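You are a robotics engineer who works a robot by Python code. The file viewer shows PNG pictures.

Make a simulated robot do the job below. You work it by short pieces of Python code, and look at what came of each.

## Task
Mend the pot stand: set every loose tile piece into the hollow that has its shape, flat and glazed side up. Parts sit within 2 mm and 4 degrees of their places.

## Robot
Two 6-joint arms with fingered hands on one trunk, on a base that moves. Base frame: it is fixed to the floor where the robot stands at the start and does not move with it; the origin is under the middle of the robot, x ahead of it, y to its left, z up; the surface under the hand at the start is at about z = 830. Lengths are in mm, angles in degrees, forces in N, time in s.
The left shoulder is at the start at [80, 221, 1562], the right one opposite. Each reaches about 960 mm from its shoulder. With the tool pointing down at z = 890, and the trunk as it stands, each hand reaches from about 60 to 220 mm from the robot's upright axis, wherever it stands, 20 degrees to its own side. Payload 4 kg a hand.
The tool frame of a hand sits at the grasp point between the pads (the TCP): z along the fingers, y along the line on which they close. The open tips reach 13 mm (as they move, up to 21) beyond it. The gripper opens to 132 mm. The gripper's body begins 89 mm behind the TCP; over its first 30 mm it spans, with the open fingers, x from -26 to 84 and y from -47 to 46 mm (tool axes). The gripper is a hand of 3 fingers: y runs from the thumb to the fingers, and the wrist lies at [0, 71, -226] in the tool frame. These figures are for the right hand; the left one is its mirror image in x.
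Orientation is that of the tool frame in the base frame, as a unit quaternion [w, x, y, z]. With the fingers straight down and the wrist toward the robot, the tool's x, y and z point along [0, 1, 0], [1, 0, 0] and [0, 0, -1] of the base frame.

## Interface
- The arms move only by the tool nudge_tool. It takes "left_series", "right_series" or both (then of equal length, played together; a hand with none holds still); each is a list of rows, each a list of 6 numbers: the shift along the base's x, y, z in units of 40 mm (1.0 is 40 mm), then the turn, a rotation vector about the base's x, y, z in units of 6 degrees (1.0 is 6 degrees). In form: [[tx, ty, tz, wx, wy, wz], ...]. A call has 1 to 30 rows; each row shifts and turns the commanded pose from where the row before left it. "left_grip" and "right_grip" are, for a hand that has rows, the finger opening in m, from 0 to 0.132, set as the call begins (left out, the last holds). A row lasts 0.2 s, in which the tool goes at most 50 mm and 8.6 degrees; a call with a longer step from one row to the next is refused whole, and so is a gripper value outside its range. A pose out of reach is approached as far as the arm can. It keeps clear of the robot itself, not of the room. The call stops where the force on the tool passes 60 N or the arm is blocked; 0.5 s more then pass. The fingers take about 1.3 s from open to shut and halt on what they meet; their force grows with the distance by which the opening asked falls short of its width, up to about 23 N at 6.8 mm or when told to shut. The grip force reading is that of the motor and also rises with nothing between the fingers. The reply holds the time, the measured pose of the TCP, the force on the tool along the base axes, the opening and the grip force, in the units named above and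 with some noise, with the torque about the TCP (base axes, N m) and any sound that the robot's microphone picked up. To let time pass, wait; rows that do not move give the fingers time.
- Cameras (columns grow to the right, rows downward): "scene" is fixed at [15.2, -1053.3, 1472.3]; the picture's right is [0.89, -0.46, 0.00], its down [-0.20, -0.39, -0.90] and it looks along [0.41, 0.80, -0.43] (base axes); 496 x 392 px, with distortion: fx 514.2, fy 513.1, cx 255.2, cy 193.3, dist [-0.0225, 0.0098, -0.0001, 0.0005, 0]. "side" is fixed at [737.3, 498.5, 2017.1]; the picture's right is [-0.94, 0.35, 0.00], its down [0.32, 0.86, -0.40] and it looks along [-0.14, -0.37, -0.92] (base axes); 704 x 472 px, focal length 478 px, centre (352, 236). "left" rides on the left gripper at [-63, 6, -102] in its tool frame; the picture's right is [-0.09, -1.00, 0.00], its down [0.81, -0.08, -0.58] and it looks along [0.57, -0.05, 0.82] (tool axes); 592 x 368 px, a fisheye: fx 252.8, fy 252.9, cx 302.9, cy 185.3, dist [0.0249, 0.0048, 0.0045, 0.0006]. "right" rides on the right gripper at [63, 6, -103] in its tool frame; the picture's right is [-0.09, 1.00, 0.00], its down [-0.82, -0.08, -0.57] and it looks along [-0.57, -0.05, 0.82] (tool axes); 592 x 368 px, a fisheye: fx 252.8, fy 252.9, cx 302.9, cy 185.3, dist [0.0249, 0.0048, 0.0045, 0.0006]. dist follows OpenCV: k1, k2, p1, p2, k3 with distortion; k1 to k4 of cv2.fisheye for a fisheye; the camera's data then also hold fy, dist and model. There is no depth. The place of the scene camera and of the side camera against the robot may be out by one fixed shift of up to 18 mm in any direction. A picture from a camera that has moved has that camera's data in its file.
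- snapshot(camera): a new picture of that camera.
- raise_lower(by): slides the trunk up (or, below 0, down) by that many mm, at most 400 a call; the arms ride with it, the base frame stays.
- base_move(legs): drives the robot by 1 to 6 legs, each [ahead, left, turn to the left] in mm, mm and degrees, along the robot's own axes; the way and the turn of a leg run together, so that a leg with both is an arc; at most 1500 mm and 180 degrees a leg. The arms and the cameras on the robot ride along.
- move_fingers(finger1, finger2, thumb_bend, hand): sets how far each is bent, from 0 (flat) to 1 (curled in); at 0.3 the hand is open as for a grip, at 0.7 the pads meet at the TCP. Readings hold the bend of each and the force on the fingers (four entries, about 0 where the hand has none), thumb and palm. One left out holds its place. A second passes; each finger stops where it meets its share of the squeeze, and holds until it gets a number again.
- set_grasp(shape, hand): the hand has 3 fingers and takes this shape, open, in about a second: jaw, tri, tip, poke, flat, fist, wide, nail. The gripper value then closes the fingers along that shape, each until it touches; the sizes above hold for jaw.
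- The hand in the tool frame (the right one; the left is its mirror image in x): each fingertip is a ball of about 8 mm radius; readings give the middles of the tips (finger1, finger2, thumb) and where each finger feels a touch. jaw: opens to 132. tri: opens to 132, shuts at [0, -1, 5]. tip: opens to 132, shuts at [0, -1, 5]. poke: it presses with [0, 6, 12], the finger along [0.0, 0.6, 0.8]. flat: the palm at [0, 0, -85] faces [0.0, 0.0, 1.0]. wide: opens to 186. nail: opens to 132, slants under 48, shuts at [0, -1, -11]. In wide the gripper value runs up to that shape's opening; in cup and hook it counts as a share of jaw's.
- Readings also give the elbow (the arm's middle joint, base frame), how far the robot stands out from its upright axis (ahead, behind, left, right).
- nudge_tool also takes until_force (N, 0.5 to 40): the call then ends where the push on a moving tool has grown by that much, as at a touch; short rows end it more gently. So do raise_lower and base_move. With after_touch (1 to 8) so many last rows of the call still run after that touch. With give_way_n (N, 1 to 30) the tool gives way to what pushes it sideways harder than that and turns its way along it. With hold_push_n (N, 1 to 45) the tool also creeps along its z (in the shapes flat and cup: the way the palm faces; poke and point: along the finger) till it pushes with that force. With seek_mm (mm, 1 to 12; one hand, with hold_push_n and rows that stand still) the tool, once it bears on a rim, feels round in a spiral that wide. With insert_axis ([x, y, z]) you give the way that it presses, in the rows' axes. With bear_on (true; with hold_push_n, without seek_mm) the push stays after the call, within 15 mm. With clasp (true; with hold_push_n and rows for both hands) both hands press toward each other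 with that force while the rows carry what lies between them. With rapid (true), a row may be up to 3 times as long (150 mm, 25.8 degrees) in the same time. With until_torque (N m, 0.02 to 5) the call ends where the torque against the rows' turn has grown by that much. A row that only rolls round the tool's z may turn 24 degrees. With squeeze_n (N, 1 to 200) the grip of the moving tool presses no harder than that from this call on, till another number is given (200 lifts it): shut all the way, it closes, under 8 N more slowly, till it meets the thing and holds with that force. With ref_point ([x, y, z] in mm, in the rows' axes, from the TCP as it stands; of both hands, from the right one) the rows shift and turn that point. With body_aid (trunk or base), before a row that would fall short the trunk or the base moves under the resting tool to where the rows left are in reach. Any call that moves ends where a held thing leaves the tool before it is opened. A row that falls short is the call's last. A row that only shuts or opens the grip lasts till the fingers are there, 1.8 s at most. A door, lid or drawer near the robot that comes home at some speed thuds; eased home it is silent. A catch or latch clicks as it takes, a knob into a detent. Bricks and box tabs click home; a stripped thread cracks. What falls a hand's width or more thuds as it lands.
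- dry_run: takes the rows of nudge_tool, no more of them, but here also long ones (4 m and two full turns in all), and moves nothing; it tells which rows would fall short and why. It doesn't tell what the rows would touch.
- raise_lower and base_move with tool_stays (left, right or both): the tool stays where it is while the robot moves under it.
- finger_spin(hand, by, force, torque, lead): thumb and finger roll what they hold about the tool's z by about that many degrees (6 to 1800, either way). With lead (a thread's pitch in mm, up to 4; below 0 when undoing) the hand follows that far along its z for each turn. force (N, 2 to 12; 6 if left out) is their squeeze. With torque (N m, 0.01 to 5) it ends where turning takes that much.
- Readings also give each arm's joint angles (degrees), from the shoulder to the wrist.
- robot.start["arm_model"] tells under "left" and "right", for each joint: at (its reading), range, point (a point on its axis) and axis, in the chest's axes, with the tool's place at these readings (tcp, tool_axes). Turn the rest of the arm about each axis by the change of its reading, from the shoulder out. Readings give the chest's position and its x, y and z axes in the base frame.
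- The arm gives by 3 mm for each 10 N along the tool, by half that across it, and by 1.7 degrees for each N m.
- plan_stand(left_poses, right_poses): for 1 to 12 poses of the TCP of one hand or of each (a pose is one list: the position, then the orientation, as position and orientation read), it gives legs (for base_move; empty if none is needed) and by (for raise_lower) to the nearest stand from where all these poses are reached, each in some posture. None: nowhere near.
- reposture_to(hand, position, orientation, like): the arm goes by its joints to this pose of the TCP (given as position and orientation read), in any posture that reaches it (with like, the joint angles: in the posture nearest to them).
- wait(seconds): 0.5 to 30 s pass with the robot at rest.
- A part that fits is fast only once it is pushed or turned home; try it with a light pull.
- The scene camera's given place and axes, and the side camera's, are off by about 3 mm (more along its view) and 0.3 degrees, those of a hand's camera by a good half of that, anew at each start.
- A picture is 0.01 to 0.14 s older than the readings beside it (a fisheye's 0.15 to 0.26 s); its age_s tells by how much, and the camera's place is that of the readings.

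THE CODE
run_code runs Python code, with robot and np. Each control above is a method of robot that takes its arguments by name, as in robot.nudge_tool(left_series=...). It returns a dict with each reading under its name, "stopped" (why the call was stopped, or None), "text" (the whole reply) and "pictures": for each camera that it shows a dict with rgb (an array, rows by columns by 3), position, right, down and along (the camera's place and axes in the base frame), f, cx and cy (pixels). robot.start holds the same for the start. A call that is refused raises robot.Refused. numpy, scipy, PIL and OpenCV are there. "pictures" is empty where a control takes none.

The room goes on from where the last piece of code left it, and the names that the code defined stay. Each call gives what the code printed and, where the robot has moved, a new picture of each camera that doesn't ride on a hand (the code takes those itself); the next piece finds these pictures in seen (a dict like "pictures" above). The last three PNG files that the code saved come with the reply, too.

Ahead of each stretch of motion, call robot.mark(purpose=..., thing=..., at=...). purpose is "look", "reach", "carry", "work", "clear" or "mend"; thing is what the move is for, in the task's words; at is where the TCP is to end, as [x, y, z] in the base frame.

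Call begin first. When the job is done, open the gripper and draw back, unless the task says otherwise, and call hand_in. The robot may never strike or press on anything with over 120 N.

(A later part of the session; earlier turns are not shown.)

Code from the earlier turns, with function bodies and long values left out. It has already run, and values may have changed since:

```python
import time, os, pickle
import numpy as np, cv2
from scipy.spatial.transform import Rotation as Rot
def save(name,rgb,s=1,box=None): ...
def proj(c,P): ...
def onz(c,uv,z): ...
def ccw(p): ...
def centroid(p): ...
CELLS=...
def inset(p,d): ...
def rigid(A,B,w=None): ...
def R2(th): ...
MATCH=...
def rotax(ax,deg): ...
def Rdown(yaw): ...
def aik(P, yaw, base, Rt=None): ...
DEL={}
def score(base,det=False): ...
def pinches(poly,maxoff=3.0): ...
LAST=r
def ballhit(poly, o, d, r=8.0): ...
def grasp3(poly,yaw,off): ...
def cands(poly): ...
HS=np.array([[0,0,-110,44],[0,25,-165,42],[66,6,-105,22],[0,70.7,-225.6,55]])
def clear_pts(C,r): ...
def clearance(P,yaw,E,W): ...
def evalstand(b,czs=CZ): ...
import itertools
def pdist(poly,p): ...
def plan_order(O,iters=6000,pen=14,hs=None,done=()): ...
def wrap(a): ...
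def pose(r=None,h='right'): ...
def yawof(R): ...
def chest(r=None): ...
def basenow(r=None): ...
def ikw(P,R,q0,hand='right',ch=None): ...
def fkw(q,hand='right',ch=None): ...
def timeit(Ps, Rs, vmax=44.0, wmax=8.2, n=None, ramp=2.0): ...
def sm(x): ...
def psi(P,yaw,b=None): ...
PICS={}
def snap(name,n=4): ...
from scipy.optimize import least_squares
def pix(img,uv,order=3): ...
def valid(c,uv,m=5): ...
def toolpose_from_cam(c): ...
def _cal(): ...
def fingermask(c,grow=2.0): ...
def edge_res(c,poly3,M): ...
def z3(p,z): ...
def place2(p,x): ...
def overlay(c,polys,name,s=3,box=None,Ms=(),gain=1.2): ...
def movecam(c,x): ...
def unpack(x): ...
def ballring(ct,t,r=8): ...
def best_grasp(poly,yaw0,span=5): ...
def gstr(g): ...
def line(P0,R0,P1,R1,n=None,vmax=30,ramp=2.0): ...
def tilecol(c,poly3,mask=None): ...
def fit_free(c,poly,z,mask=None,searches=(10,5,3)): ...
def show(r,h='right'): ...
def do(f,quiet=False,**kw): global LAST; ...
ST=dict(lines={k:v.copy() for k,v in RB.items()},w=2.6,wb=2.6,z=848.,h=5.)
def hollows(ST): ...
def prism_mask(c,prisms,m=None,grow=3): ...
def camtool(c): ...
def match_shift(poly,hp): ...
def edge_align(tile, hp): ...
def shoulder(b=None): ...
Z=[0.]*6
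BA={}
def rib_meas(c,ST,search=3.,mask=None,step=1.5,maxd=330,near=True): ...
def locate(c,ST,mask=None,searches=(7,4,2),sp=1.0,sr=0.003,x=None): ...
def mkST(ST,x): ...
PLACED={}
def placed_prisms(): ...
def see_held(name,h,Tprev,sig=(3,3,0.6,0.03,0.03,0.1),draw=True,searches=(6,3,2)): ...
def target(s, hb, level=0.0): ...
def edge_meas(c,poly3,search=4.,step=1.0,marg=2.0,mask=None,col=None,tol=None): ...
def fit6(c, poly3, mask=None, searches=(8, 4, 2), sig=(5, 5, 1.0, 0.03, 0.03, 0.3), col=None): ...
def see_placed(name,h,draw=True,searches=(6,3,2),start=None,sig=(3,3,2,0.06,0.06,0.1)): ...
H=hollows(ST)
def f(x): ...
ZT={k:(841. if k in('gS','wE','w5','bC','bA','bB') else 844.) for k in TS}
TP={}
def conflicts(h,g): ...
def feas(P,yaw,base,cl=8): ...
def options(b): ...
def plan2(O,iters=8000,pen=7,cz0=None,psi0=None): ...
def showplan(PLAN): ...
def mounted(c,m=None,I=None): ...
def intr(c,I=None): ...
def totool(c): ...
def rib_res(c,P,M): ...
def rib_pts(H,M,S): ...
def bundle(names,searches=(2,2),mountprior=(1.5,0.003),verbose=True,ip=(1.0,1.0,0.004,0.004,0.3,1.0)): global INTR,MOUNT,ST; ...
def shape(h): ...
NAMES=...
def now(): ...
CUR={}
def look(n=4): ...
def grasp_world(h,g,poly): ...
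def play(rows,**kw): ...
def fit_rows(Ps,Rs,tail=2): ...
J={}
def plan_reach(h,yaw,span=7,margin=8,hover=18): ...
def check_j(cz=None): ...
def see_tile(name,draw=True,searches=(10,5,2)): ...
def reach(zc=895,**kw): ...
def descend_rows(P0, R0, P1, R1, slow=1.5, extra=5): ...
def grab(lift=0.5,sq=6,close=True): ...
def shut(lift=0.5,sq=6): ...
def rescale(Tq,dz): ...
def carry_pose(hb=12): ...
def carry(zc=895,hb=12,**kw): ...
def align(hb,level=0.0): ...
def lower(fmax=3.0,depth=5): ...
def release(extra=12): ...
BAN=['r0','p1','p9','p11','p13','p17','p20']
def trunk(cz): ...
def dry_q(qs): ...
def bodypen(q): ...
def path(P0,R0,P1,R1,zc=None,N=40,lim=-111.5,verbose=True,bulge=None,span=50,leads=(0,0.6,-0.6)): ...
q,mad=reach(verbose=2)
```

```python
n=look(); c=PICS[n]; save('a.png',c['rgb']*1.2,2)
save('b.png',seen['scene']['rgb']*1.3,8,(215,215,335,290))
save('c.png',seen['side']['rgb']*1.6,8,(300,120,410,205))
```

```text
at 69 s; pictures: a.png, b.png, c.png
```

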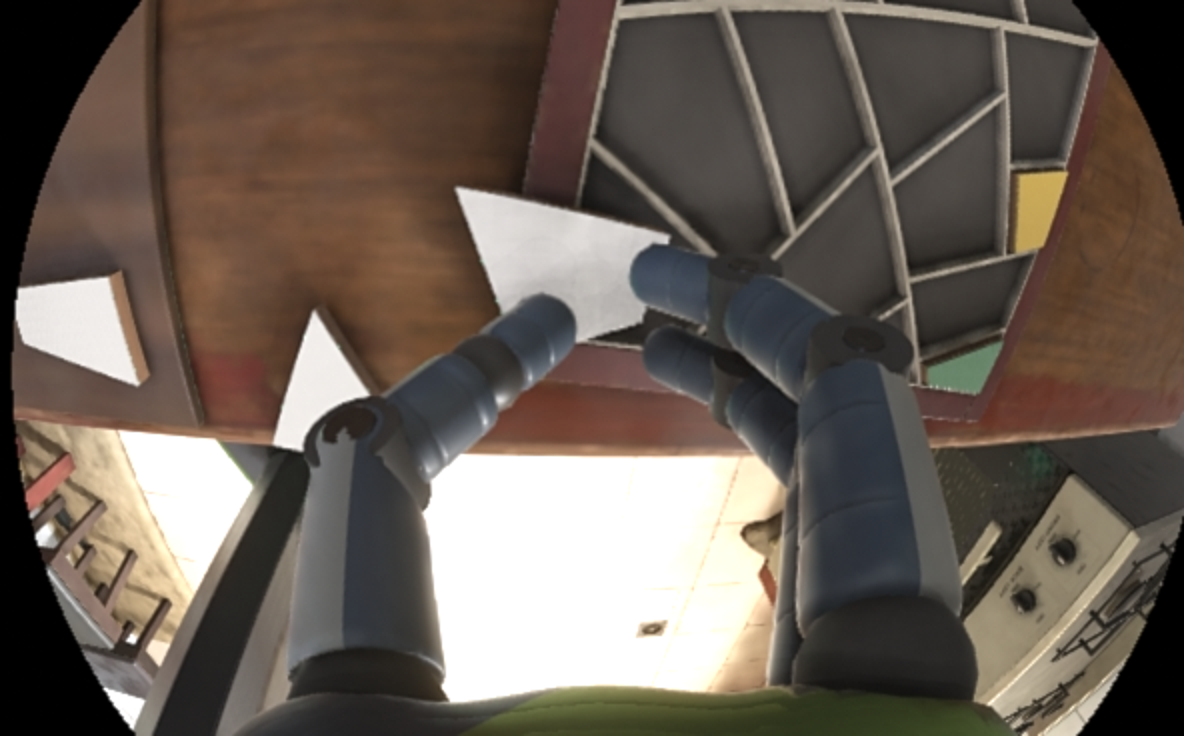

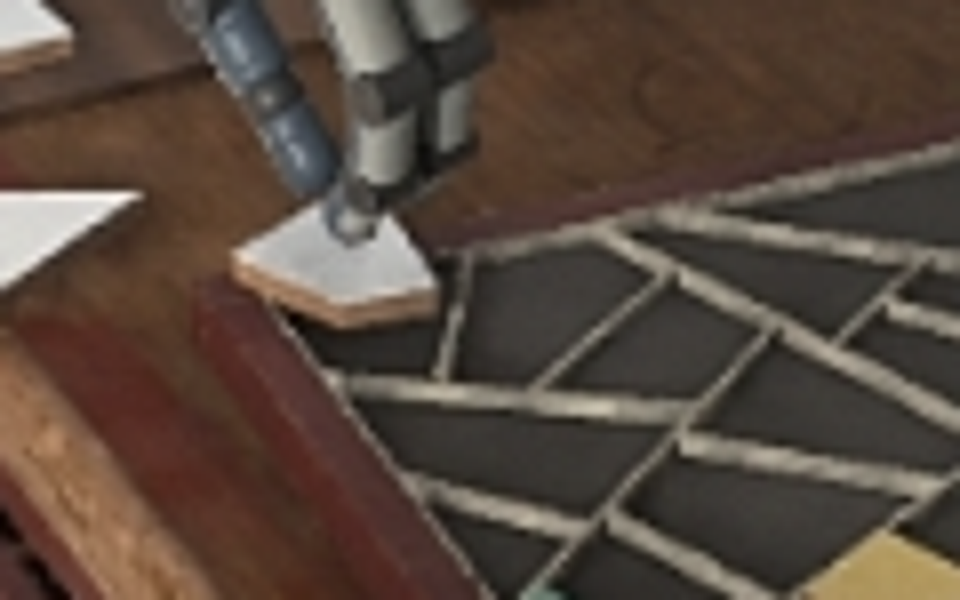

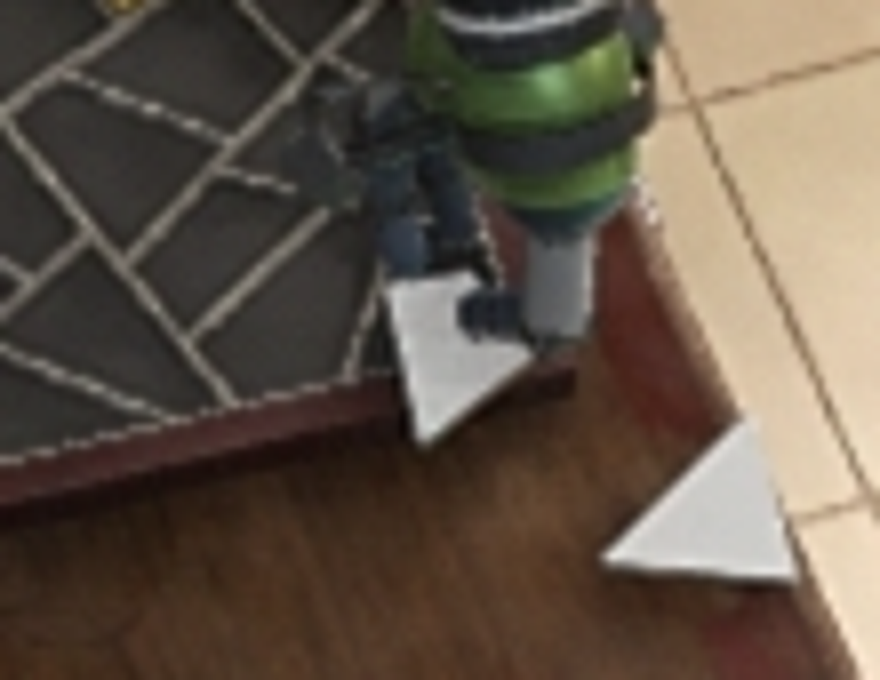

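```python
def grasp3(poly,yaw,off,r=7.):
    c=centroid(poly); d=np.array([np.cos(np.radians(yaw)),np.sin(np.radians(yaw))]); e=np.array([-d[1],d[0]]); o=c+off*e
    h=[ballhit(poly,o+12*e,d,r),ballhit(poly,o-12*e,d,r),ballhit(poly,o,-d,r)]
    if any(x is None for x in h): return None
    P=np.array([[(x[1]-o)@e,(x[1]-o)@d] for x in h]); N=np.array([[-x[2]@e,-x[2]@d] for x in h])
    f=(P[0]+P[1])/2-P[2]; f/=np.linalg.norm(f); ang=np.degrees(np.arccos(np.clip([-N[0]@f,-N[1]@f,N[2]@f],-1,1)))
    cm=np.array([-off,0]); T=ccw(P); mar=min(np.cross(T[(i+1)%3]-T[i],cm-T[i])/np.linalg.norm(T[(i+1)%3]-T[i]) for i in range(3))
    g=dict(yaw=yaw,off=off,ang=ang.max(),ds=h[0][0]-h[1][0],w=max(h[0][0],h[1][0])+h[2][0]-2*r,mid=o+d*(max(h[0][0],h[1][0])-h[2][0])/2,
      balls=np.array([o+12*e+h[0][0]*d,o-12*e+h[1][0]*d,o-h[2][0]*d]),edges=[x[3] for x in h],com=mar,nang=[float(np.degrees(np.arccos(min(1,abs(n[1]))))) for n in N])
    return g
def rate(poly,yaw,off):
    g=grasp3(poly,yaw,off)
    if g is None or g['ang']>31: return None
    worst=g['ang']
    for s in (-1.8,1.8):
        g2=grasp3(poly,yaw,off+s)
        if g2 is None: return None
        worst=max(worst,g2['ang'])
    g['emar']=worst; g['cost']=0.4*g['ang']+0.6*worst+0.35*abs(g['ds'])+1.5*max(0,2.5-g['com'])+0.1*abs(off)+(3 if g['edges'][2]<0 else 0)
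    return g
def best_grasp(poly,yaw0,span=5):
    gs=[rate(poly,yaw,off) for yaw in np.arange(yaw0-span,yaw0+span+.1,1.) for off in np.arange(-9,9.1,0.5)]
    return min([g for g in gs if g],key=lambda g:g['cost'],default=None)
def gstr(g): return 'yaw %.1f off %.1f w %.1f ang %.0f worst %.0f ds %.1f com %.1f nang %s edges %s cost %.0f'%(g['yaw'],g['off'],g['w'],g['ang'],g['emar'],g['ds'],g['com'],np.round(g['nang']),g['edges'],g['cost'])
def cands(poly):
    out=[]
    for yaw in np.arange(-180,180,3.):
        gs=[g for g in (rate(poly,yaw,off) for off in np.arange(-9,9.1,1)) if g]
        if gs: out.append(min(gs,key=lambda g:g['cost']))
    return out
t=time.time(); GC={h:cands(shape(h)) for h in H if h not in PLACED}; print(time.time()-t)
for h in GC:
    sel=[]
    for g in sorted(GC[h],key=lambda g:g['cost']):
        if g['cost']<36 and all(abs(wrap(g['yaw']-s['yaw']))>16 for s in sel): sel.append(g)
    print(h,MATCH[h][0],round(DEL[h]),' '.join('%d:%d(w%d%s)'%(g['yaw'],g['cost'],g['w'],'v' if g['edges'][2]<0 else '') for g in sel))
c=PICS[CUR['pic']]; cm=mounted(c)
pts=onz(cm,np.array([[457,187],[668,237],[640,322],[512,352]])/2,858)[:,:2]; pts=ccw(pts); sh=shape(1); pts=np.roll(pts,match_shift(pts,sh),0); th,tr,e=rigid(sh,pts); print(np.degrees(th),e)
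T=z3(sh@R2(th).T+tr,858); mask=prism_mask(cm,[(T,T-[0,0,8])]+placed_prisms(),fingermask(c),grow=5); d,xc,Mr,rr=locate(cm,ST,mask); print(xc.round(3),len(Mr),1.48*np.median(abs(rr)))
BA[CUR['pic']]=dict(mask=mask,x=xc,sp=0.9,sr=0.002)
q,x,M,res=fit6(d,T,fingermask(c,1),searches=(10,5,2),sig=(8,8,1.5,.05,.05,.2)); print(q.round(1),np.degrees(x[3:]).round(1),res.std()); overlay(d,[q,z3(hollows(ST)[1],850)],'a.png',4,(190,50,450,230),Ms=[M])
TP['wC']=q[:,:2]; ZT['wC']=q[:,2].mean(); print(-np.degrees(rigid(sh,TP['wC'])[0]))
```

```text
75.01627779006958
1 wC 84 81:16(w55v) -39:16(w49v) -21:18(w46) 159:18(w47) -111:19(w52) 63:27(w56) 99:28(w58v) -141:31(w68v) -57:31(w57v) -165:33(w65v) 117:35(w49)
2 y5 86 132:15(w43) -48:15(w43) 27:19(w90v) -78:20(w51) 60:32(w81) -138:34(w89v)
3 bB 68 -57:15(w82v) -150:17(w40) 30:17(w40) -75:25(w78) 66:34(w59v)
4 gT 33 -27:16(w92v) 96:21(w64v) 66:24(w50) -114:24(w50) -153:26(w73v)
5 wS -2 -18:15(w38) -108:15(w38) 162:15(w36) 72:15(w38) 3:18(w41v) -126:20(w41v) 135:28(w47v) 102:30(w49v)
6 bl5 91 54:10(w46) -126:10(w46) 150:13(w56v) -3:15(w58v) -63:17(w61v) -45:18(w55) 132:20(w58) 168:25(w57) -150:25(w54v) -21:25(w55) 75:26(w54v) 36:32(w51) -108:33(w52) 93:35(w62)
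7 bA 73 -60:2(w66) -141:6(w32) 39:6(w33) 123:12(w67) -42:24(w73) 57:32(w36) -159:33(w37) -123:34(w39) 21:34(w40)
8 wD 30 -60:2(w68) 117:9(w68) -156:11(w38) 24:11(w39) -78:25(w76)
9 wE -177 123:14(w56v) -120:18(w68v) 0:18(w66v) -30:32(w52) 147:32(w52) 96:32(w53) -84:33(w53)
10 bC -57 -12:11(w46) 75:11(w55) -102:11(w55) 165:11(w46) -81:21(w62v) 144:28(w55v) -30:31(w52) -120:33(w62) -177:33(w53) 93:33(w59) 48:34(w69v)
11 w5 -127 66:13(w69v) -21:14(w53v) -102:17(w68) -153:20(w63v) -3:21(w52) -39:22(w55) 177:22(w50) 102:22(w69) 141:24(w52) -135:33(w70) -84:35(w65) 84:35(w68)
12 wA 15 -162:2(w52) 18:2(w52) 99:15(w55) -81:15(w56) -105:21(w63v) 0:24(w58) -180:24(w58) 36:28(w60) 129:30(w71v) -144:32(w59)
14 yB -7 18:2(w32) -162:2(w32) 123:16(w74v) -87:19(w73v) 105:22(w68) -144:26(w38) 36:26(w38) 0:29(w39) -180:29(w39) -69:30(w73)
16 wT -132 174:15(w31v) -69:21(w48v) 51:24(w42v) 15:26(w28) -162:26(w30) 156:30(w36v)
17 gB -178 -135:9(w47) 45:10(w47) -60:14(w88v) 165:24(w83v) 63:30(w50) -30:32(w81) 147:33(w81) -153:33(w49) -117:33(w54)
18 gA -103 120:2(w35) -60:2(w35) -129:15(w65v) 12:17(w70v) 36:22(w64) -147:24(w65) -42:28(w40) -78:28(w41) 138:28(w41) 102:29(w40)
19 wB 20 117:6(w69) -63:16(w69) 30:16(w47) -150:17(w47) 135:21(w75v) -3:30(w63v) 99:30(w77) -114:33(w66v)
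20 yA 96 -63:6(w59) 117:6(w59) 33:16(w53) -150:16(w53) -81:21(w64v) 57:21(w63v) 135:28(w63) -45:31(w67) 177:35(w74v)
24.929786800478833 1.3967288917361043
[-0.985 -0.276  0.449  0.     0.001  0.002] 667 0.26066529196724386
[[ 502.4 -126.2  857.6]
 [ 449.8 -147.8  860.1]
 [ 464.8 -184.4  858.8]
 [ 492.7 -189.   857.2]] [0.9 3.1 2. ] 1.593555615398063
-26.963194883847407
at 69 s; pictures: a.png
```

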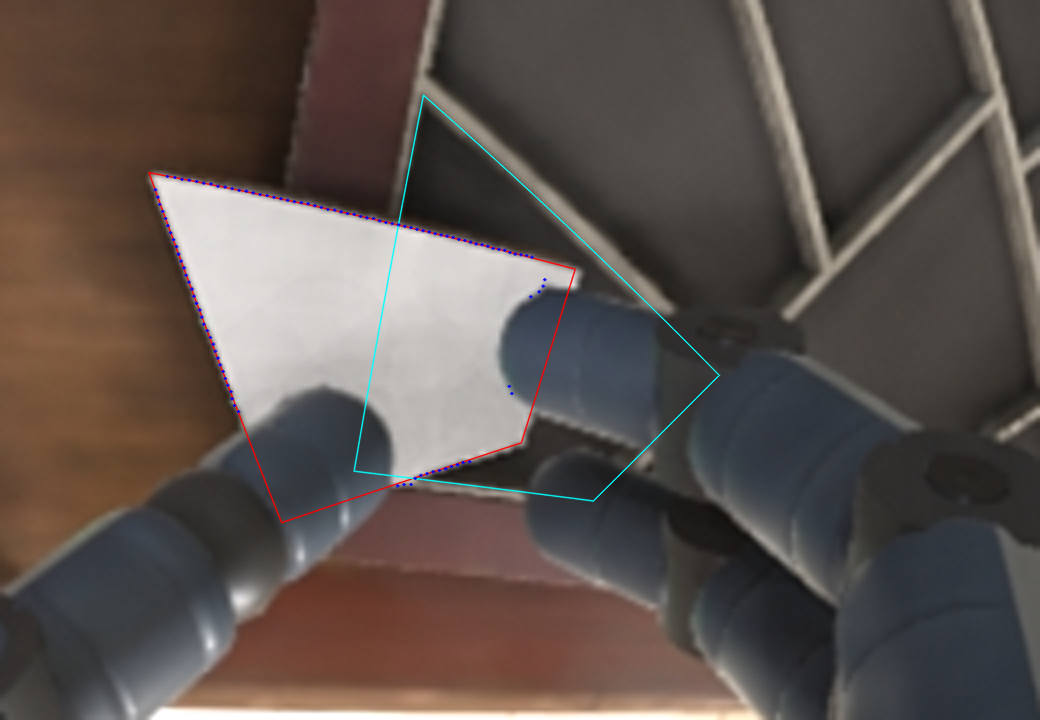

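```python
q,x,M,res=fit6(d,z3(TP['wC'],858),fingermask(c,5),searches=(5,2),sig=(8,8,.3,.003,.003,.2)); TP['wC']=q[:,:2]; ZT['wC']=858.; print(q.round(1),res.std())
for y,sp in ((-113,3),(159,4)):
    plan_reach(1,y,span=sp,hover=15); check_j()
```

```text
[[ 502.5 -126.4  858.3]
 [ 449.7 -147.5  858.3]
 [ 464.3 -184.2  858.3]
 [ 492.2 -189.1  858.3]] 0.32466623502754527
wC yaw -110.0 off -2.5 w 53.1 ang 16 worst 17 ds 6.9 com 3.7 nang [ 7. 16. 15.] edges [-1, 2, 0] cost 19
  hover True [  75.    8.    0.   75.   24. -116.   39.] clear 250
  pick True [  75.    9.    0.   71.   23. -113.   37.] clear 248
  over True [  80.    7.    0.   76.   33. -105.   58.] clear 249
  place True [  80.    7.    0.   73.   33. -103.   57.] clear 249
wC yaw 160.0 off 1.0 w 45.8 ang 16 worst 16 ds -6.6 com 4.8 nang [15. 15. 16.] edges [1, 1, 3] cost 18
  hover True [ 78.  -8.   0.  93.  37. -66. 112.] clear 292
  pick True [ 78.  -8.   0.  90.  38. -64. 110.] clear 292
  over True [ 76.  -9.   0.  93.  25. -51. 139.] clear 292
  place True [ 76.  -9.   0.  90.  26. -49. 138.] clear 292
at 69 s; pictures: none, as the robot has not moved
```

```python
P1,R1_=plan_reach(1,160,span=0,hover=16)
robot.mark(purpose='mend',thing=NAMES['wC'],at=(P1-[0,0,16]).round().tolist())
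P0,Rr0=now(); Ps,Rs=path(P0,Rr0,P1,R1_,zc=893,span=48); play(fit_rows(Ps,Rs),right_grip=round(J['open']/1000,4))
n=look(); c=PICS[n]; cm=mounted(c); T=z3(TP['wC'],858)
mask=prism_mask(cm,[(T,T-[0,0,8])]+placed_prisms(),fingermask(c),grow=5); d,xc,Mr,rr=locate(cm,ST,mask); print(xc.round(3),len(Mr),1.48*np.median(abs(rr)))
BA[n]=dict(mask=mask,x=xc,sp=0.9,sr=0.002)
q,x,M,res=fit6(d,T,fingermask(c,1),searches=(6,3,2),sig=(8,8,1.5,.05,.05,.2)); print(q.round(1),np.degrees(x[3:]).round(1),res.std()); overlay(d,[q,z3(hollows(ST)[1],850)],'a.png',4,(160,30,450,230),Ms=[M])
```

```text
wC yaw 160.0 off 1.0 w 45.8 ang 16 worst 16 ds -6.6 com 4.8 nang [15. 15. 16.] edges [1, 1, 3] cost 18
path yaw -78->-174 lead 0.0 bulge 0 tilt 0 err 0.000 clear 258 body 0 Jmin [  75.   -8.    0.   86.   20. -112.   30.] Jmax [ 78.   2.   0.  95.  38. -66. 113.]
t 72.1 stop None p [476.0, -160.3, 881.6] q [0.004, 0.742, -0.67, 0.0] F [1.2, -0.6, 0.1] w 61.6 gf 0.0
  tips [[11.7, 38.0, 4.3], [-12.1, 39.3, 6.1], [0.0, -40.4, 4.6]] ff [0.0, 0.0, 0.0, 0.0, 0.0, 0.1] touch None chest 1551.2
[-0.19   0.658  1.247 -0.007 -0.002  0.004] 703 0.3282993605799103
[[ 502.8 -127.2  859.5]
 [ 450.1 -148.4  859.7]
 [ 464.7 -185.1  860.1]
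 [ 492.6 -189.9  860.3]] [-0.7 -0.1  0.2] 0.13998345701199646
at 72 s; pictures: scene, side, a.png
```

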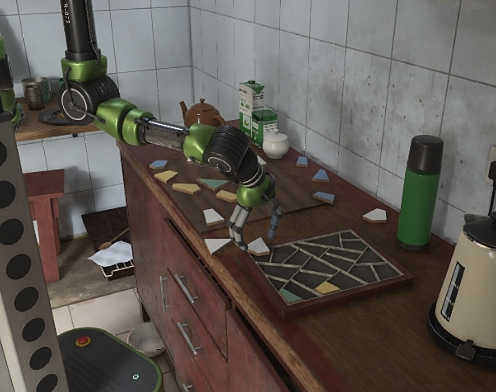

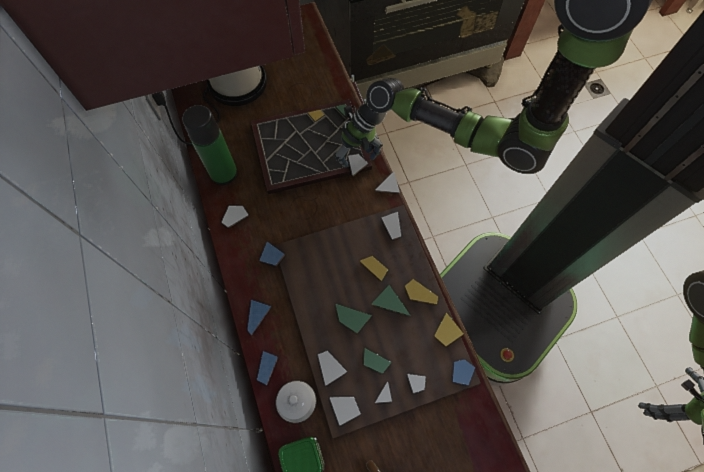

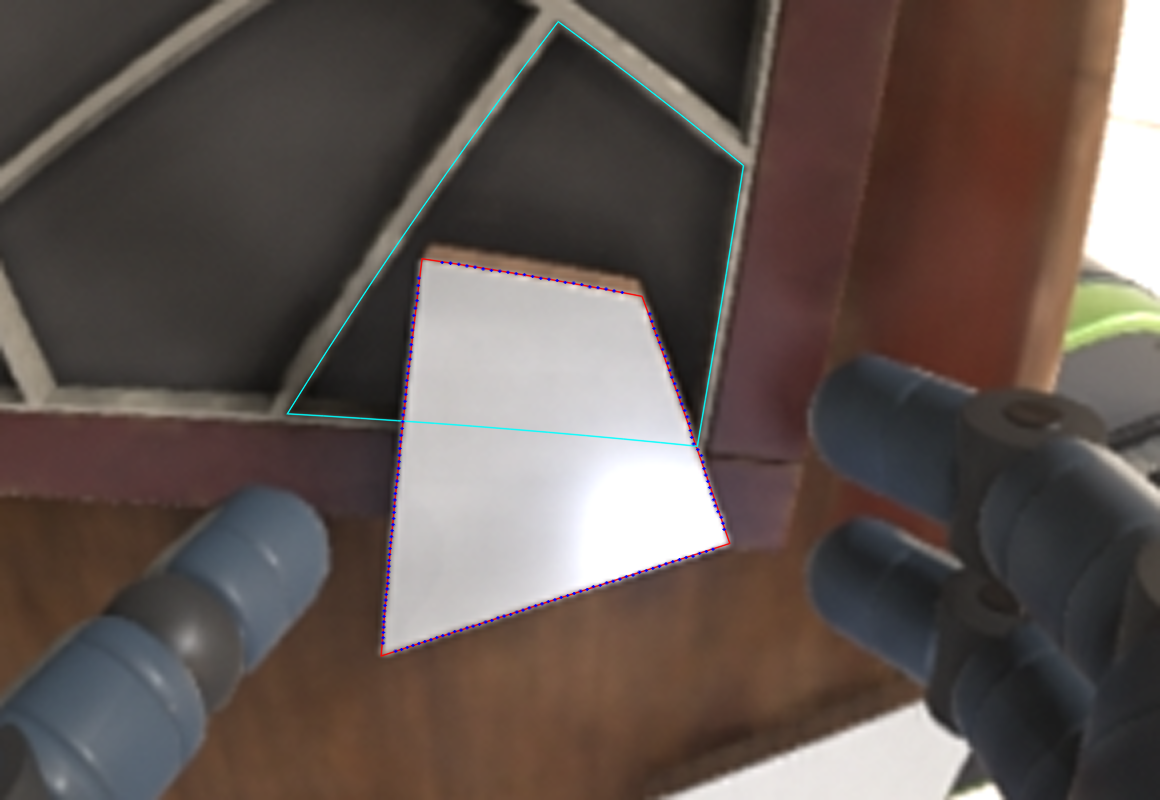

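```python
print(n,list(BA)); BAN+=['p24',n]
bundle(BAN,searches=(3,2,2))
def resplot(names,file='b.png'):
    ims=[]
    for n in names:
        d=movecam(mounted(PICS[n]),BA[n]['x']); M=rib_meas(d,ST,2,BA[n]['mask'],step=4); e=rib_res(d,rib_pts(hollows(ST),M,ST),M); im=overlay(d,[],None,2,(0,0,592,250),gain=0.8)
        for m,ee in zip(M,e):
            q=(m[3:5]+.5)*2; q2=q-m[5:7]*ee*30; cv2.line(im,tuple(q.astype(int)),tuple(q2.astype(int)),[(255,255,0),(0,255,255),(255,0,255)][int(m[8])],1,cv2.LINE_AA)
        ims.append(im)
    save(file,np.vstack(ims))
resplot(['p24',n])
d=movecam(mounted(PICS[n]),BA[n]['x'])
q,x,M,res=fit6(d,T,fingermask(c,1),searches=(6,3,2),sig=(8,8,1.5,.05,.05,.2)); print(q.round(1),np.degrees(x[3:]).round(1),res.std())
```

```text
p25 ['r0', 'p1', 'p9', 'p10', 'p11', 'p12', 'p13', 'p17', 'p18', 'p19', 'p20', 'p24', 'p25']
z 849.88 w 2.51 wb 1.47 h 5.80 mount [-0.31  0.35 -0.13] [-0.06 -0.17 -0.08] intr [ 5.433e-01 -9.102e-01 -1.000e-04 -4.000e-04 -3.900e-02 -2.909e-01]
  r0 840 mad 0.20 [ 0.2  -0.02  0.04] [-0.09 -0.07 -0.08]
  p1 374 mad 0.22 [ 0.14  0.17 -1.31] [-0.04 -0.14 -0.18]
  p9 496 mad 0.15 [ 0.01 -1.53  0.61] [-0.03 -0.04 -0.09]
  p11 481 mad 0.16 [ 0.96 -0.15 -0.39] [ 0.02 -0.08 -0.02]
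  p13 455 mad 0.16 [-0.87  0.1  -0.65] [-0.01 -0.05 -0.08]
  p17 498 mad 0.19 [-0.07  1.51  0.72] [-0.    0.03  0.05]
  p20 482 mad 0.18 [ 0.03  0.3  -1.14] [0.01 0.11 0.07]
  p24 403 mad 0.20 [-0.48 -0.16  0.36] [-0.01  0.05 -0.01]
  p25 420 mad 0.23 [ 0.18 -0.11  0.92] [-0.07 -0.06  0.21]
[[ 503.1 -127.2  859.9]
 [ 450.3 -148.3  859.9]
 [ 465.  -185.1  860.1]
 [ 492.9 -189.9  860.2]] [-0.2 -0.1  0.1] 0.14083880283886827
at 72 s; pictures: b.png
```

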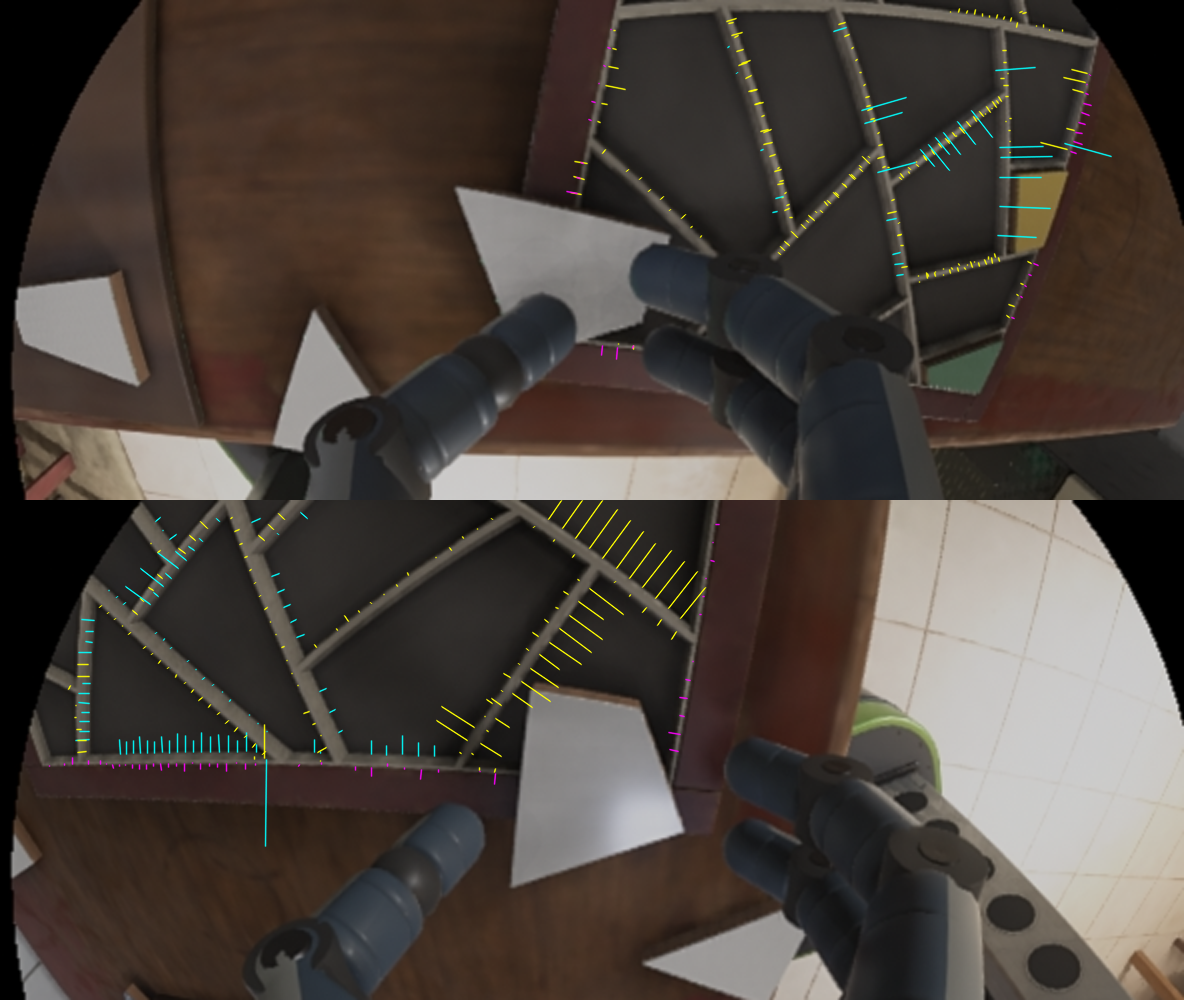

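```python
def rib_meas(c,ST,search=3.,mask=None,step=1.5,maxd=330,near=True):
    H=hollows(ST); g=c['rgb'].mean(-1,keepdims=True); out=[]; ss=np.arange(-search-3,search+3.01,0.25); rng_=np.nonzero(np.abs(ss)<=search)[0]
    for h,p in H.items():
      for i in range(len(p)):
        a,b=p[i],p[(i+1)%len(p)]; L=np.linalg.norm(b-a); t=(b-a)/L; n0=np.array([-t[1],t[0]])
        sl=n0@(c['position'][:2]-a)/(c['position'][2]-ST['z'])+0.14; bord=CELLS[h][i] in 'TRBL'
        if L<12: continue
        for ty in (0,1,2):
            if ty==1 and (sl<0.1 or search>3.1 or h in PLACED): continue
            if ty==0 and sl>-0.02 and h in PLACED: continue
            if ty==2 and not bord: continue
            n=-n0 if ty==2 else n0; mg=8 if ty==1 else 5
            if L<2*mg+2: continue
            ts=np.linspace(mg/L,1-mg/L,max(2,int((L-2*mg)/step))); P=z3(a+ts[:,None]*(b-a)+n*(0,ST['tau'],ST['wb'])[ty],ST['z']-(ST['h'] if ty==1 else 0)); uv=proj(c,P)
            T=proj(c,P+np.r_[t,0]*.5)-uv; T/=np.linalg.norm(T,axis=1,keepdims=True); N=np.c_[T[:,1],-T[:,0]]
            dn=((proj(c,P+np.r_[n,0])-uv)*N).sum(1); N*=np.sign(dn)[:,None]; sc=np.abs(dn)
            ok=valid(c,uv)&(np.linalg.norm(P-c['position'],axis=1)<maxd)
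            if sl>0.0 and ty<2: ok&=(sl*ST['h']*sc>search+1.0)
            wpx=sc*(ST['wb'] if bord else ST['w']) if ty!=1 else sc*9
            if not ok.any(): continue
            G=uv[:,None]+ss[None,:,None]*N[:,None]; V=((pix(g,G)*2+pix(g,G+T[:,None]*.8)+pix(g,G-T[:,None]*.8))/4)[...,0]
            D=-np.gradient(V,axis=1)*4
            for j in np.nonzero(ok)[0]:
                v=V[j]; k=rng_[np.argmax(D[j][rng_])]
                if k in (rng_[0],rng_[-1]): continue
                hi=v[k-9:k-2].max(); lo=v[k+5:k+10].min()
                if hi-lo<(35 if ty!=2 else 28) or lo>(0.62,0.55,0.72)[ty]*hi: continue
                w=(v[k-6:k+7]-lo)/(hi-lo); cr=[x for x in range(12) if w[x]>=.5>w[x+1]]
                if not cr: continue
                x=cr[-1]; s=ss[k-6]+.25*(x+(w[x]-.5)/(w[x]-w[x+1]))
                back=np.clip((hi-v[max(k-16,0):k-8].min())/(hi-lo),0,1)
                s-=back*np.interp(wpx[j],[0.8,1.2,1.6,2.0,2.6,3.2],[0.58,0.42,0.28,0.17,0.06,0])
                q=uv[j]+s*N[j]
                if not valid(c,q) or (mask is not None and mask[int(round(q[1])),int(round(q[0]))]): continue
                out.append((h,i,ts[j],q[0],q[1],N[j,0],N[j,1],sc[j]*(1,0.6,0.8)[ty],ty))
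    return np.array(out).reshape(-1,9)
def rib_pts(H,M,S):
    key=(M[:,0]*10+M[:,1]).astype(int); A=np.zeros((220,2)); B=np.zeros((220,2))
    for h,p in H.items(): A[h*10:h*10+len(p)]=p; B[h*10:h*10+len(p)]=np.roll(p,-1,0)
    d=B[key]-A[key]; n=np.c_[d[:,1],-d[:,0]]/np.linalg.norm(d,axis=1,keepdims=True)
    return np.c_[A[key]+M[:,2:3]*d+n*(S['wb']*(M[:,8:9]==2)-S['tau']*(M[:,8:9]==1)),S['z']-S['h']*(M[:,8]==1)+S.get('fz',0)*(M[:,8]==2)]
for tau in (0.7,):
    ST['tau']=tau; ST['h']=5.0; bundle(BAN,searches=(3,2,2),ip=(0.5,0.5,0.002,0.002,0.3,1.0))
resplot(['p24',n])
d=movecam(mounted(PICS[n]),BA[n]['x']); sh=shape(1); th,tr,e=rigid(sh,TP['wC'])
q,x,M,res=fit6(d,z3(sh@R2(th).T+tr,858),fingermask(c,1),searches=(6,3,2),sig=(8,8,1.5,.05,.05,.2)); print(q.round(1),np.degrees(x[3:]).round(1),res.std())
```

```text
z 849.95 w 2.46 wb 1.52 h 4.91 mount [-0.29  0.31 -0.11] [-0.01 -0.23 -0.09] intr [ 2.082e-01 -6.648e-01 -7.000e-04 -2.000e-04 -9.010e-02 -2.292e-01]
  r0 692 mad 0.16 [ 0.43 -0.01 -0.17] [-0.07 -0.   -0.08]
  p1 264 mad 0.12 [-0.12  0.23 -1.71] [-0.05 -0.15 -0.17]
  p9 513 mad 0.16 [ 0.   -1.6   0.71] [-0.02 -0.03 -0.06]
  p11 510 mad 0.18 [ 0.99 -0.11 -0.26] [ 0.01 -0.07 -0.01]
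  p13 486 mad 0.17 [-0.86  0.16 -0.53] [-0.01 -0.04 -0.07]
  p17 530 mad 0.16 [-0.19  1.49  0.72] [-0.01 -0.01  0.03]
  p20 510 mad 0.15 [-0.12  0.26 -1.19] [0.01 0.06 0.06]
  p24 371 mad 0.18 [-0.43 -0.15  0.4 ] [ 0.01  0.06 -0.05]
  p25 361 mad 0.18 [ 0.22 -0.12  0.94] [-0.06 -0.07  0.22]
[[ 503.2 -126.8  859.4]
 [ 450.2 -147.9  859.2]
 [ 464.9 -184.9  859.4]
 [ 493.  -189.8  859.6]] [-0.2 -0.3  0.1] 0.1323913489036379
at 72 s; pictures: b.png
```

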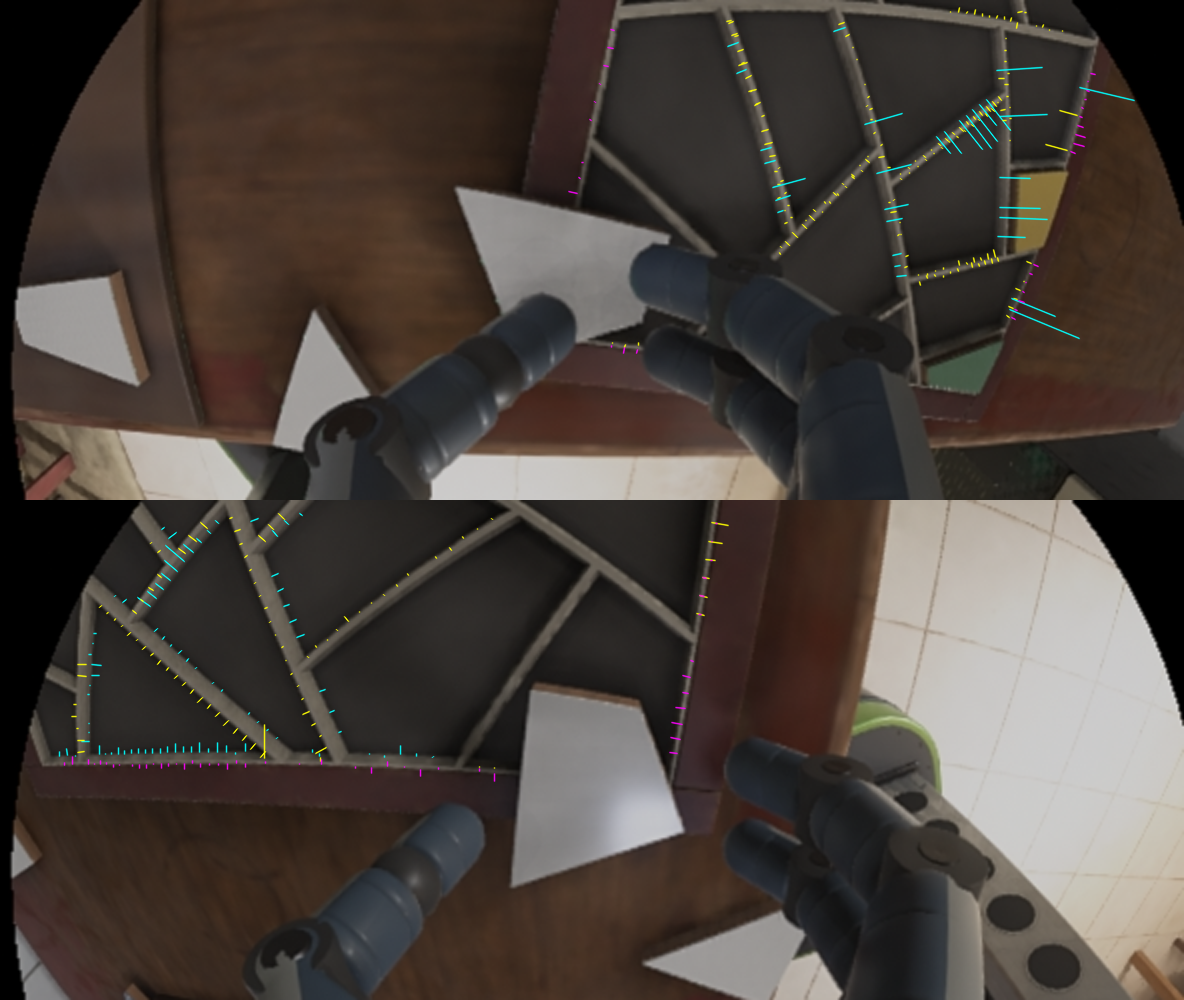

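```python
def now():
    if CUR.get('t')!=LAST['t']: return pose()
    n=CUR['pic']; return camtool(movecam(mounted(PICS[n]),BA[n]['x']) if n in BA else mounted(PICS[n]))
q[:,2]-=0.8; q[:,:2]+=0.8*(q[:,:2]-d['position'][:2])/125; J['q']=q; TP['wC']=q[:,:2]
ZT0=7.6
grab(close=False)
n=CUR['pic']; c=PICS[n]; cm=mounted(c); mask=prism_mask(cm,[(T,T-[0,0,8])]+placed_prisms(),fingermask(c),grow=5); d,xc,Mr,rr=locate(cm,ST,mask); print(xc.round(3),len(Mr),1.48*np.median(abs(rr)),camtool(d)[0])
overlay(totool(c),[J['Tq']],'a.png',4,(160,30,450,230))
```

```text
t 74.4 stop stopped in row 9 (right hand): the force on the tool changed p [477.2, -161.4, 865.7] q [0.001, 0.746, -0.666, 0.001] F [-0.2, -0.1, 1.8] w 61.8 gf 0.1
  tips [[12.3, 39.2, 5.0], [-12.1, 39.3, 6.1], [-0.3, -40.5, 4.9]] ff [1.1, 0.0, 0.1, 0.0, 0.0, 0.1] touch [[10.1, 40.4, 13.9], None, None] chest 1551.1
expected touch z 866.2
at touch d [-0.4  0.9 -0.4] [-0.  -0.3 -0. ] z 7.17 mad 0.16
[-0.931 -0.625  0.329 -0.003 -0.001 -0.004] 539 0.20016451771725344 [ 475.67873309 -160.97904186  865.52727267]
at 74 s; pictures: scene, side, a.png
```

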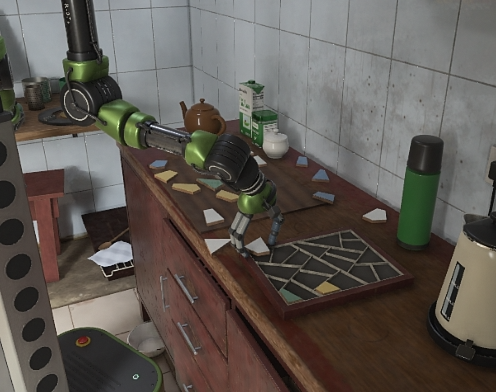

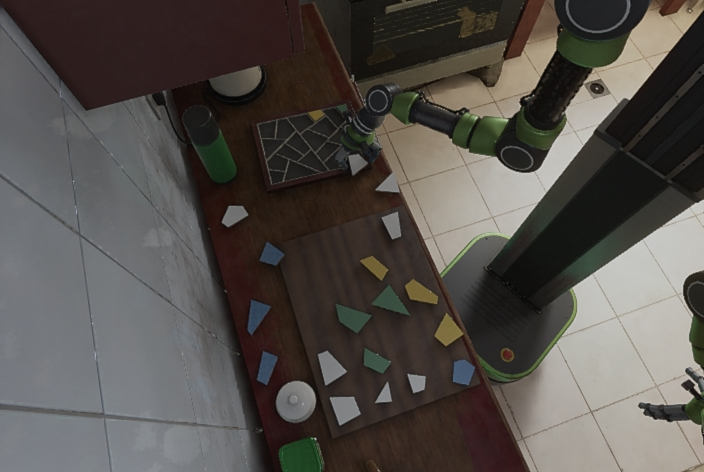

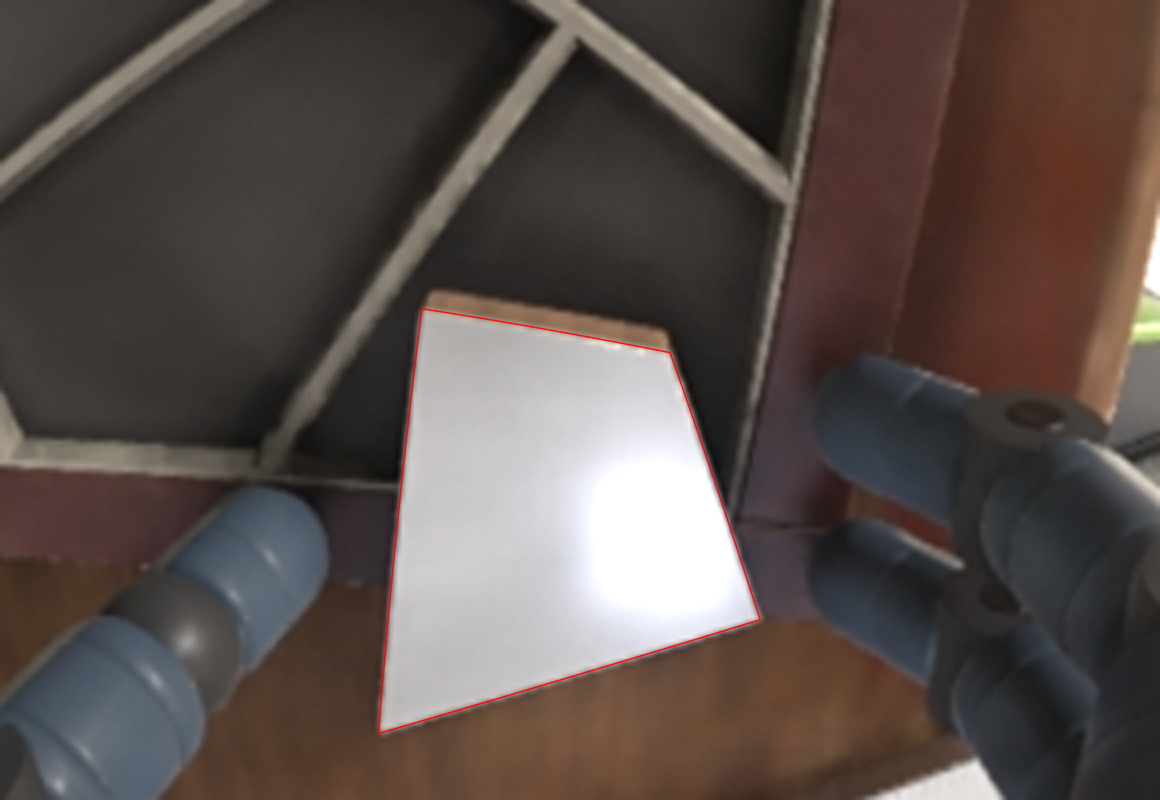

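```python
ZT0=7.3
shut(lift=0.3,sq=8)
r=do(robot.nudge_tool,right_series=[[0,0,x/40,0,0,0] for x in (3,4,2)]+[Z,Z])
J['s']=see_held(look(),1,J['Tq'],sig=(3,3,0.5,0.02,0.02,0.1)); J['Tq']=J['s']['Tq']
```

```text
t 76.8 stop None p [476.1, -161.5, 866.1] q [0.0, 0.746, -0.666, 0.001] F [0.7, -0.7, -0.4] w 39.2 gf 7.8
  tips [[11.4, 25.6, 4.1], [-12.6, 34.6, 5.0], [-0.1, -24.0, 3.4]] ff [3.7, 2.4, 0.1, 0.0, 5.8, 0.0] touch [[10.6, 19.1, 6.3], [-13.2, 27.7, 6.5], [0.2, -18.3, 5.8]] chest 1551.2
held d [-0.9  3.5  0.2] [-0.3  0.  -2.7] z 7.69 [52 13 23 41] mad 0.08
t 77.9 stop None p [476.0, -160.8, 875.4] q [0.0, 0.746, -0.666, 0.001] F [-0.1, 0.5, 0.9] w 33.4 gf 8.0
  tips [[12.6, 21.6, 4.2], [-11.5, 31.0, 4.9], [0.7, -20.2, 3.1]] ff [2.4, 2.2, 0.1, 0.1, 4.9, 0.0] touch [[8.9, 15.5, 5.8], [-13.9, 24.6, 6.2], [-4.9, -20.9, 13.0]] chest 1551.1
in hand d [-0.42 -2.36  0.22] [-0.8  3.1 -2.6] n [41  6 23 26] res 1.37 ztool 7.9 | cam [ 0.  -1.7 -1.7] [-0.15 -0.   -0.03] 577 mad 0.20
need dxy [ -0.31 -26.24] dyaw -31.75 tilt [0.3 3.1] bottom over ribs [5.9 7.5 9.4 9.3] gaps [-39.8  -8.4  21.7   4.5] tcp [ 475.5 -160.6  873.9]
at 78 s; pictures: scene, side, a.png
```

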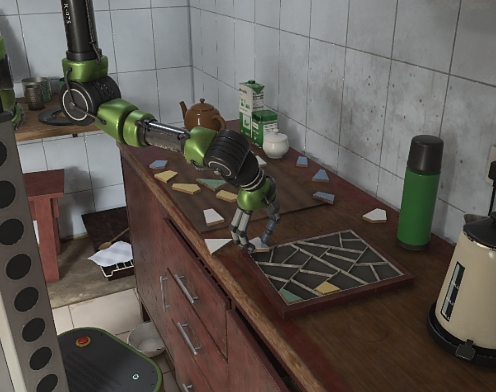

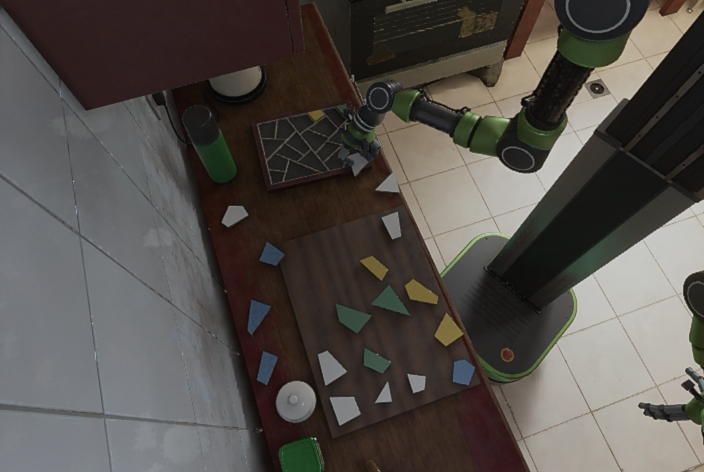

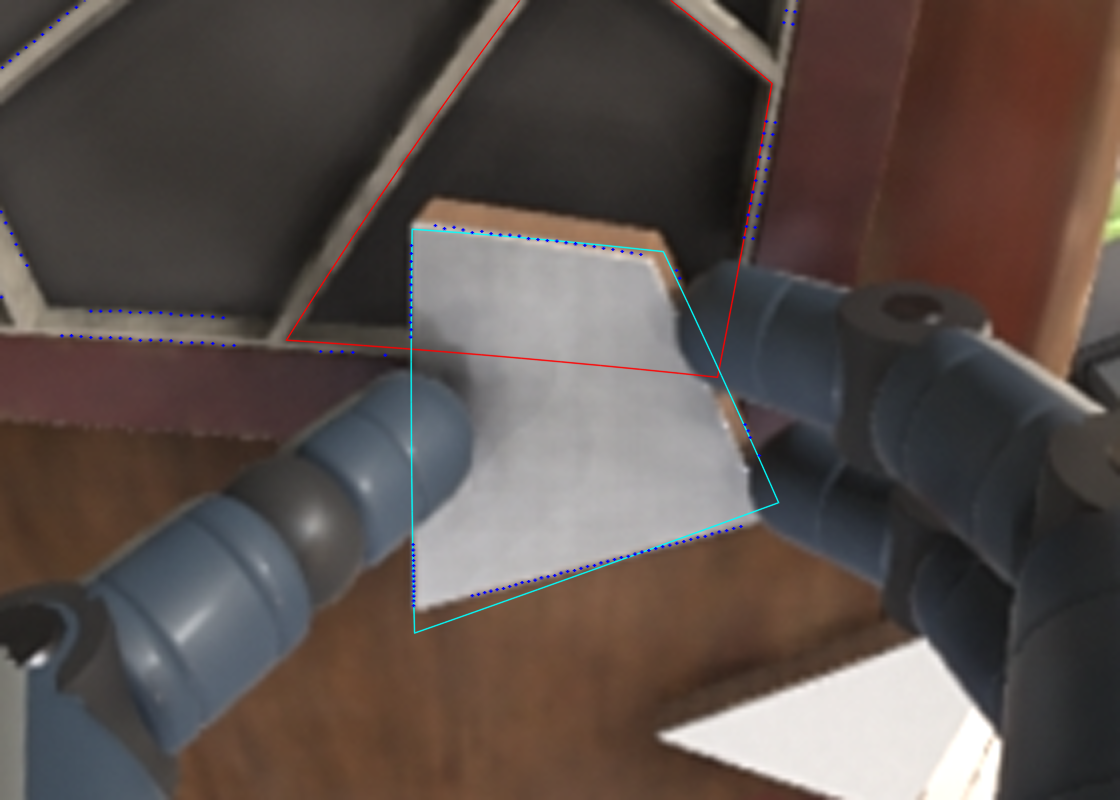

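```python
n=CUR['pic']; c=totool(PICS[n]); ct=c
pts=(np.array([[412,226],[655,258],[760,518],[414,610]])/4)
uv=proj(J['s']['cam'],J['s']['Tw'].mean(0)); x0=int(np.clip(uv[0]-140,0,312)); y0=int(np.clip(uv[1]-105,0,168)); pts=pts+[x0,y0]-0.375
Tq=J['Tq']; pr=proj(c,Tq); order=[int(np.argmin(np.linalg.norm(pts-p,axis=1))) for p in pr]; pts=pts[order]
cen=Tq.mean(0); mv=lambda x:(Tq-cen)@Rot.from_rotvec(x[3:]).as_matrix().T+cen+x[:3]
x=least_squares(lambda x:(proj(c,mv(x))-pts).ravel(),np.array([0,0,3,-.15,0,0])).x; print(x.round(2),mv(x).round(1))
J['s']=see_held(n,1,mv(x),sig=(3,3,2,0.1,0.1,0.1)); J['Tq']=J['s']['Tq']; print(J['Tq'].round(1))
```

```text
[-1.84 -1.4   4.05 -0.13 -0.01  0.02] [[-36.8 -28.8  17.2]
 [-17.6  24.7   8.6]
 [ 20.1  11.3   9.1]
 [ 26.1 -16.5  13. ]]
in hand d [ 1.06  0.24 -1.74] [-1.2  0.1 -0.6] n [52 13 23 26] res 0.28 ztool 10.2 | cam [ 0.  -1.7 -1.7] [-0.15 -0.   -0.03] 577 mad 0.20
need dxy [ -0.16 -27.17] dyaw -31.63 tilt [9.2 3.4] bottom over ribs [-0.   9.7  9.   4.5] gaps [-40.4  -8.3  22.5   5.3] tcp [ 475.5 -160.6  873.9]
[[-35.9 -28.1  16.1]
 [-16.3  25.    6.3]
 [ 21.3  11.2   7. ]
 [ 27.1 -16.6  11.5]]
at 78 s; pictures: a.png
```

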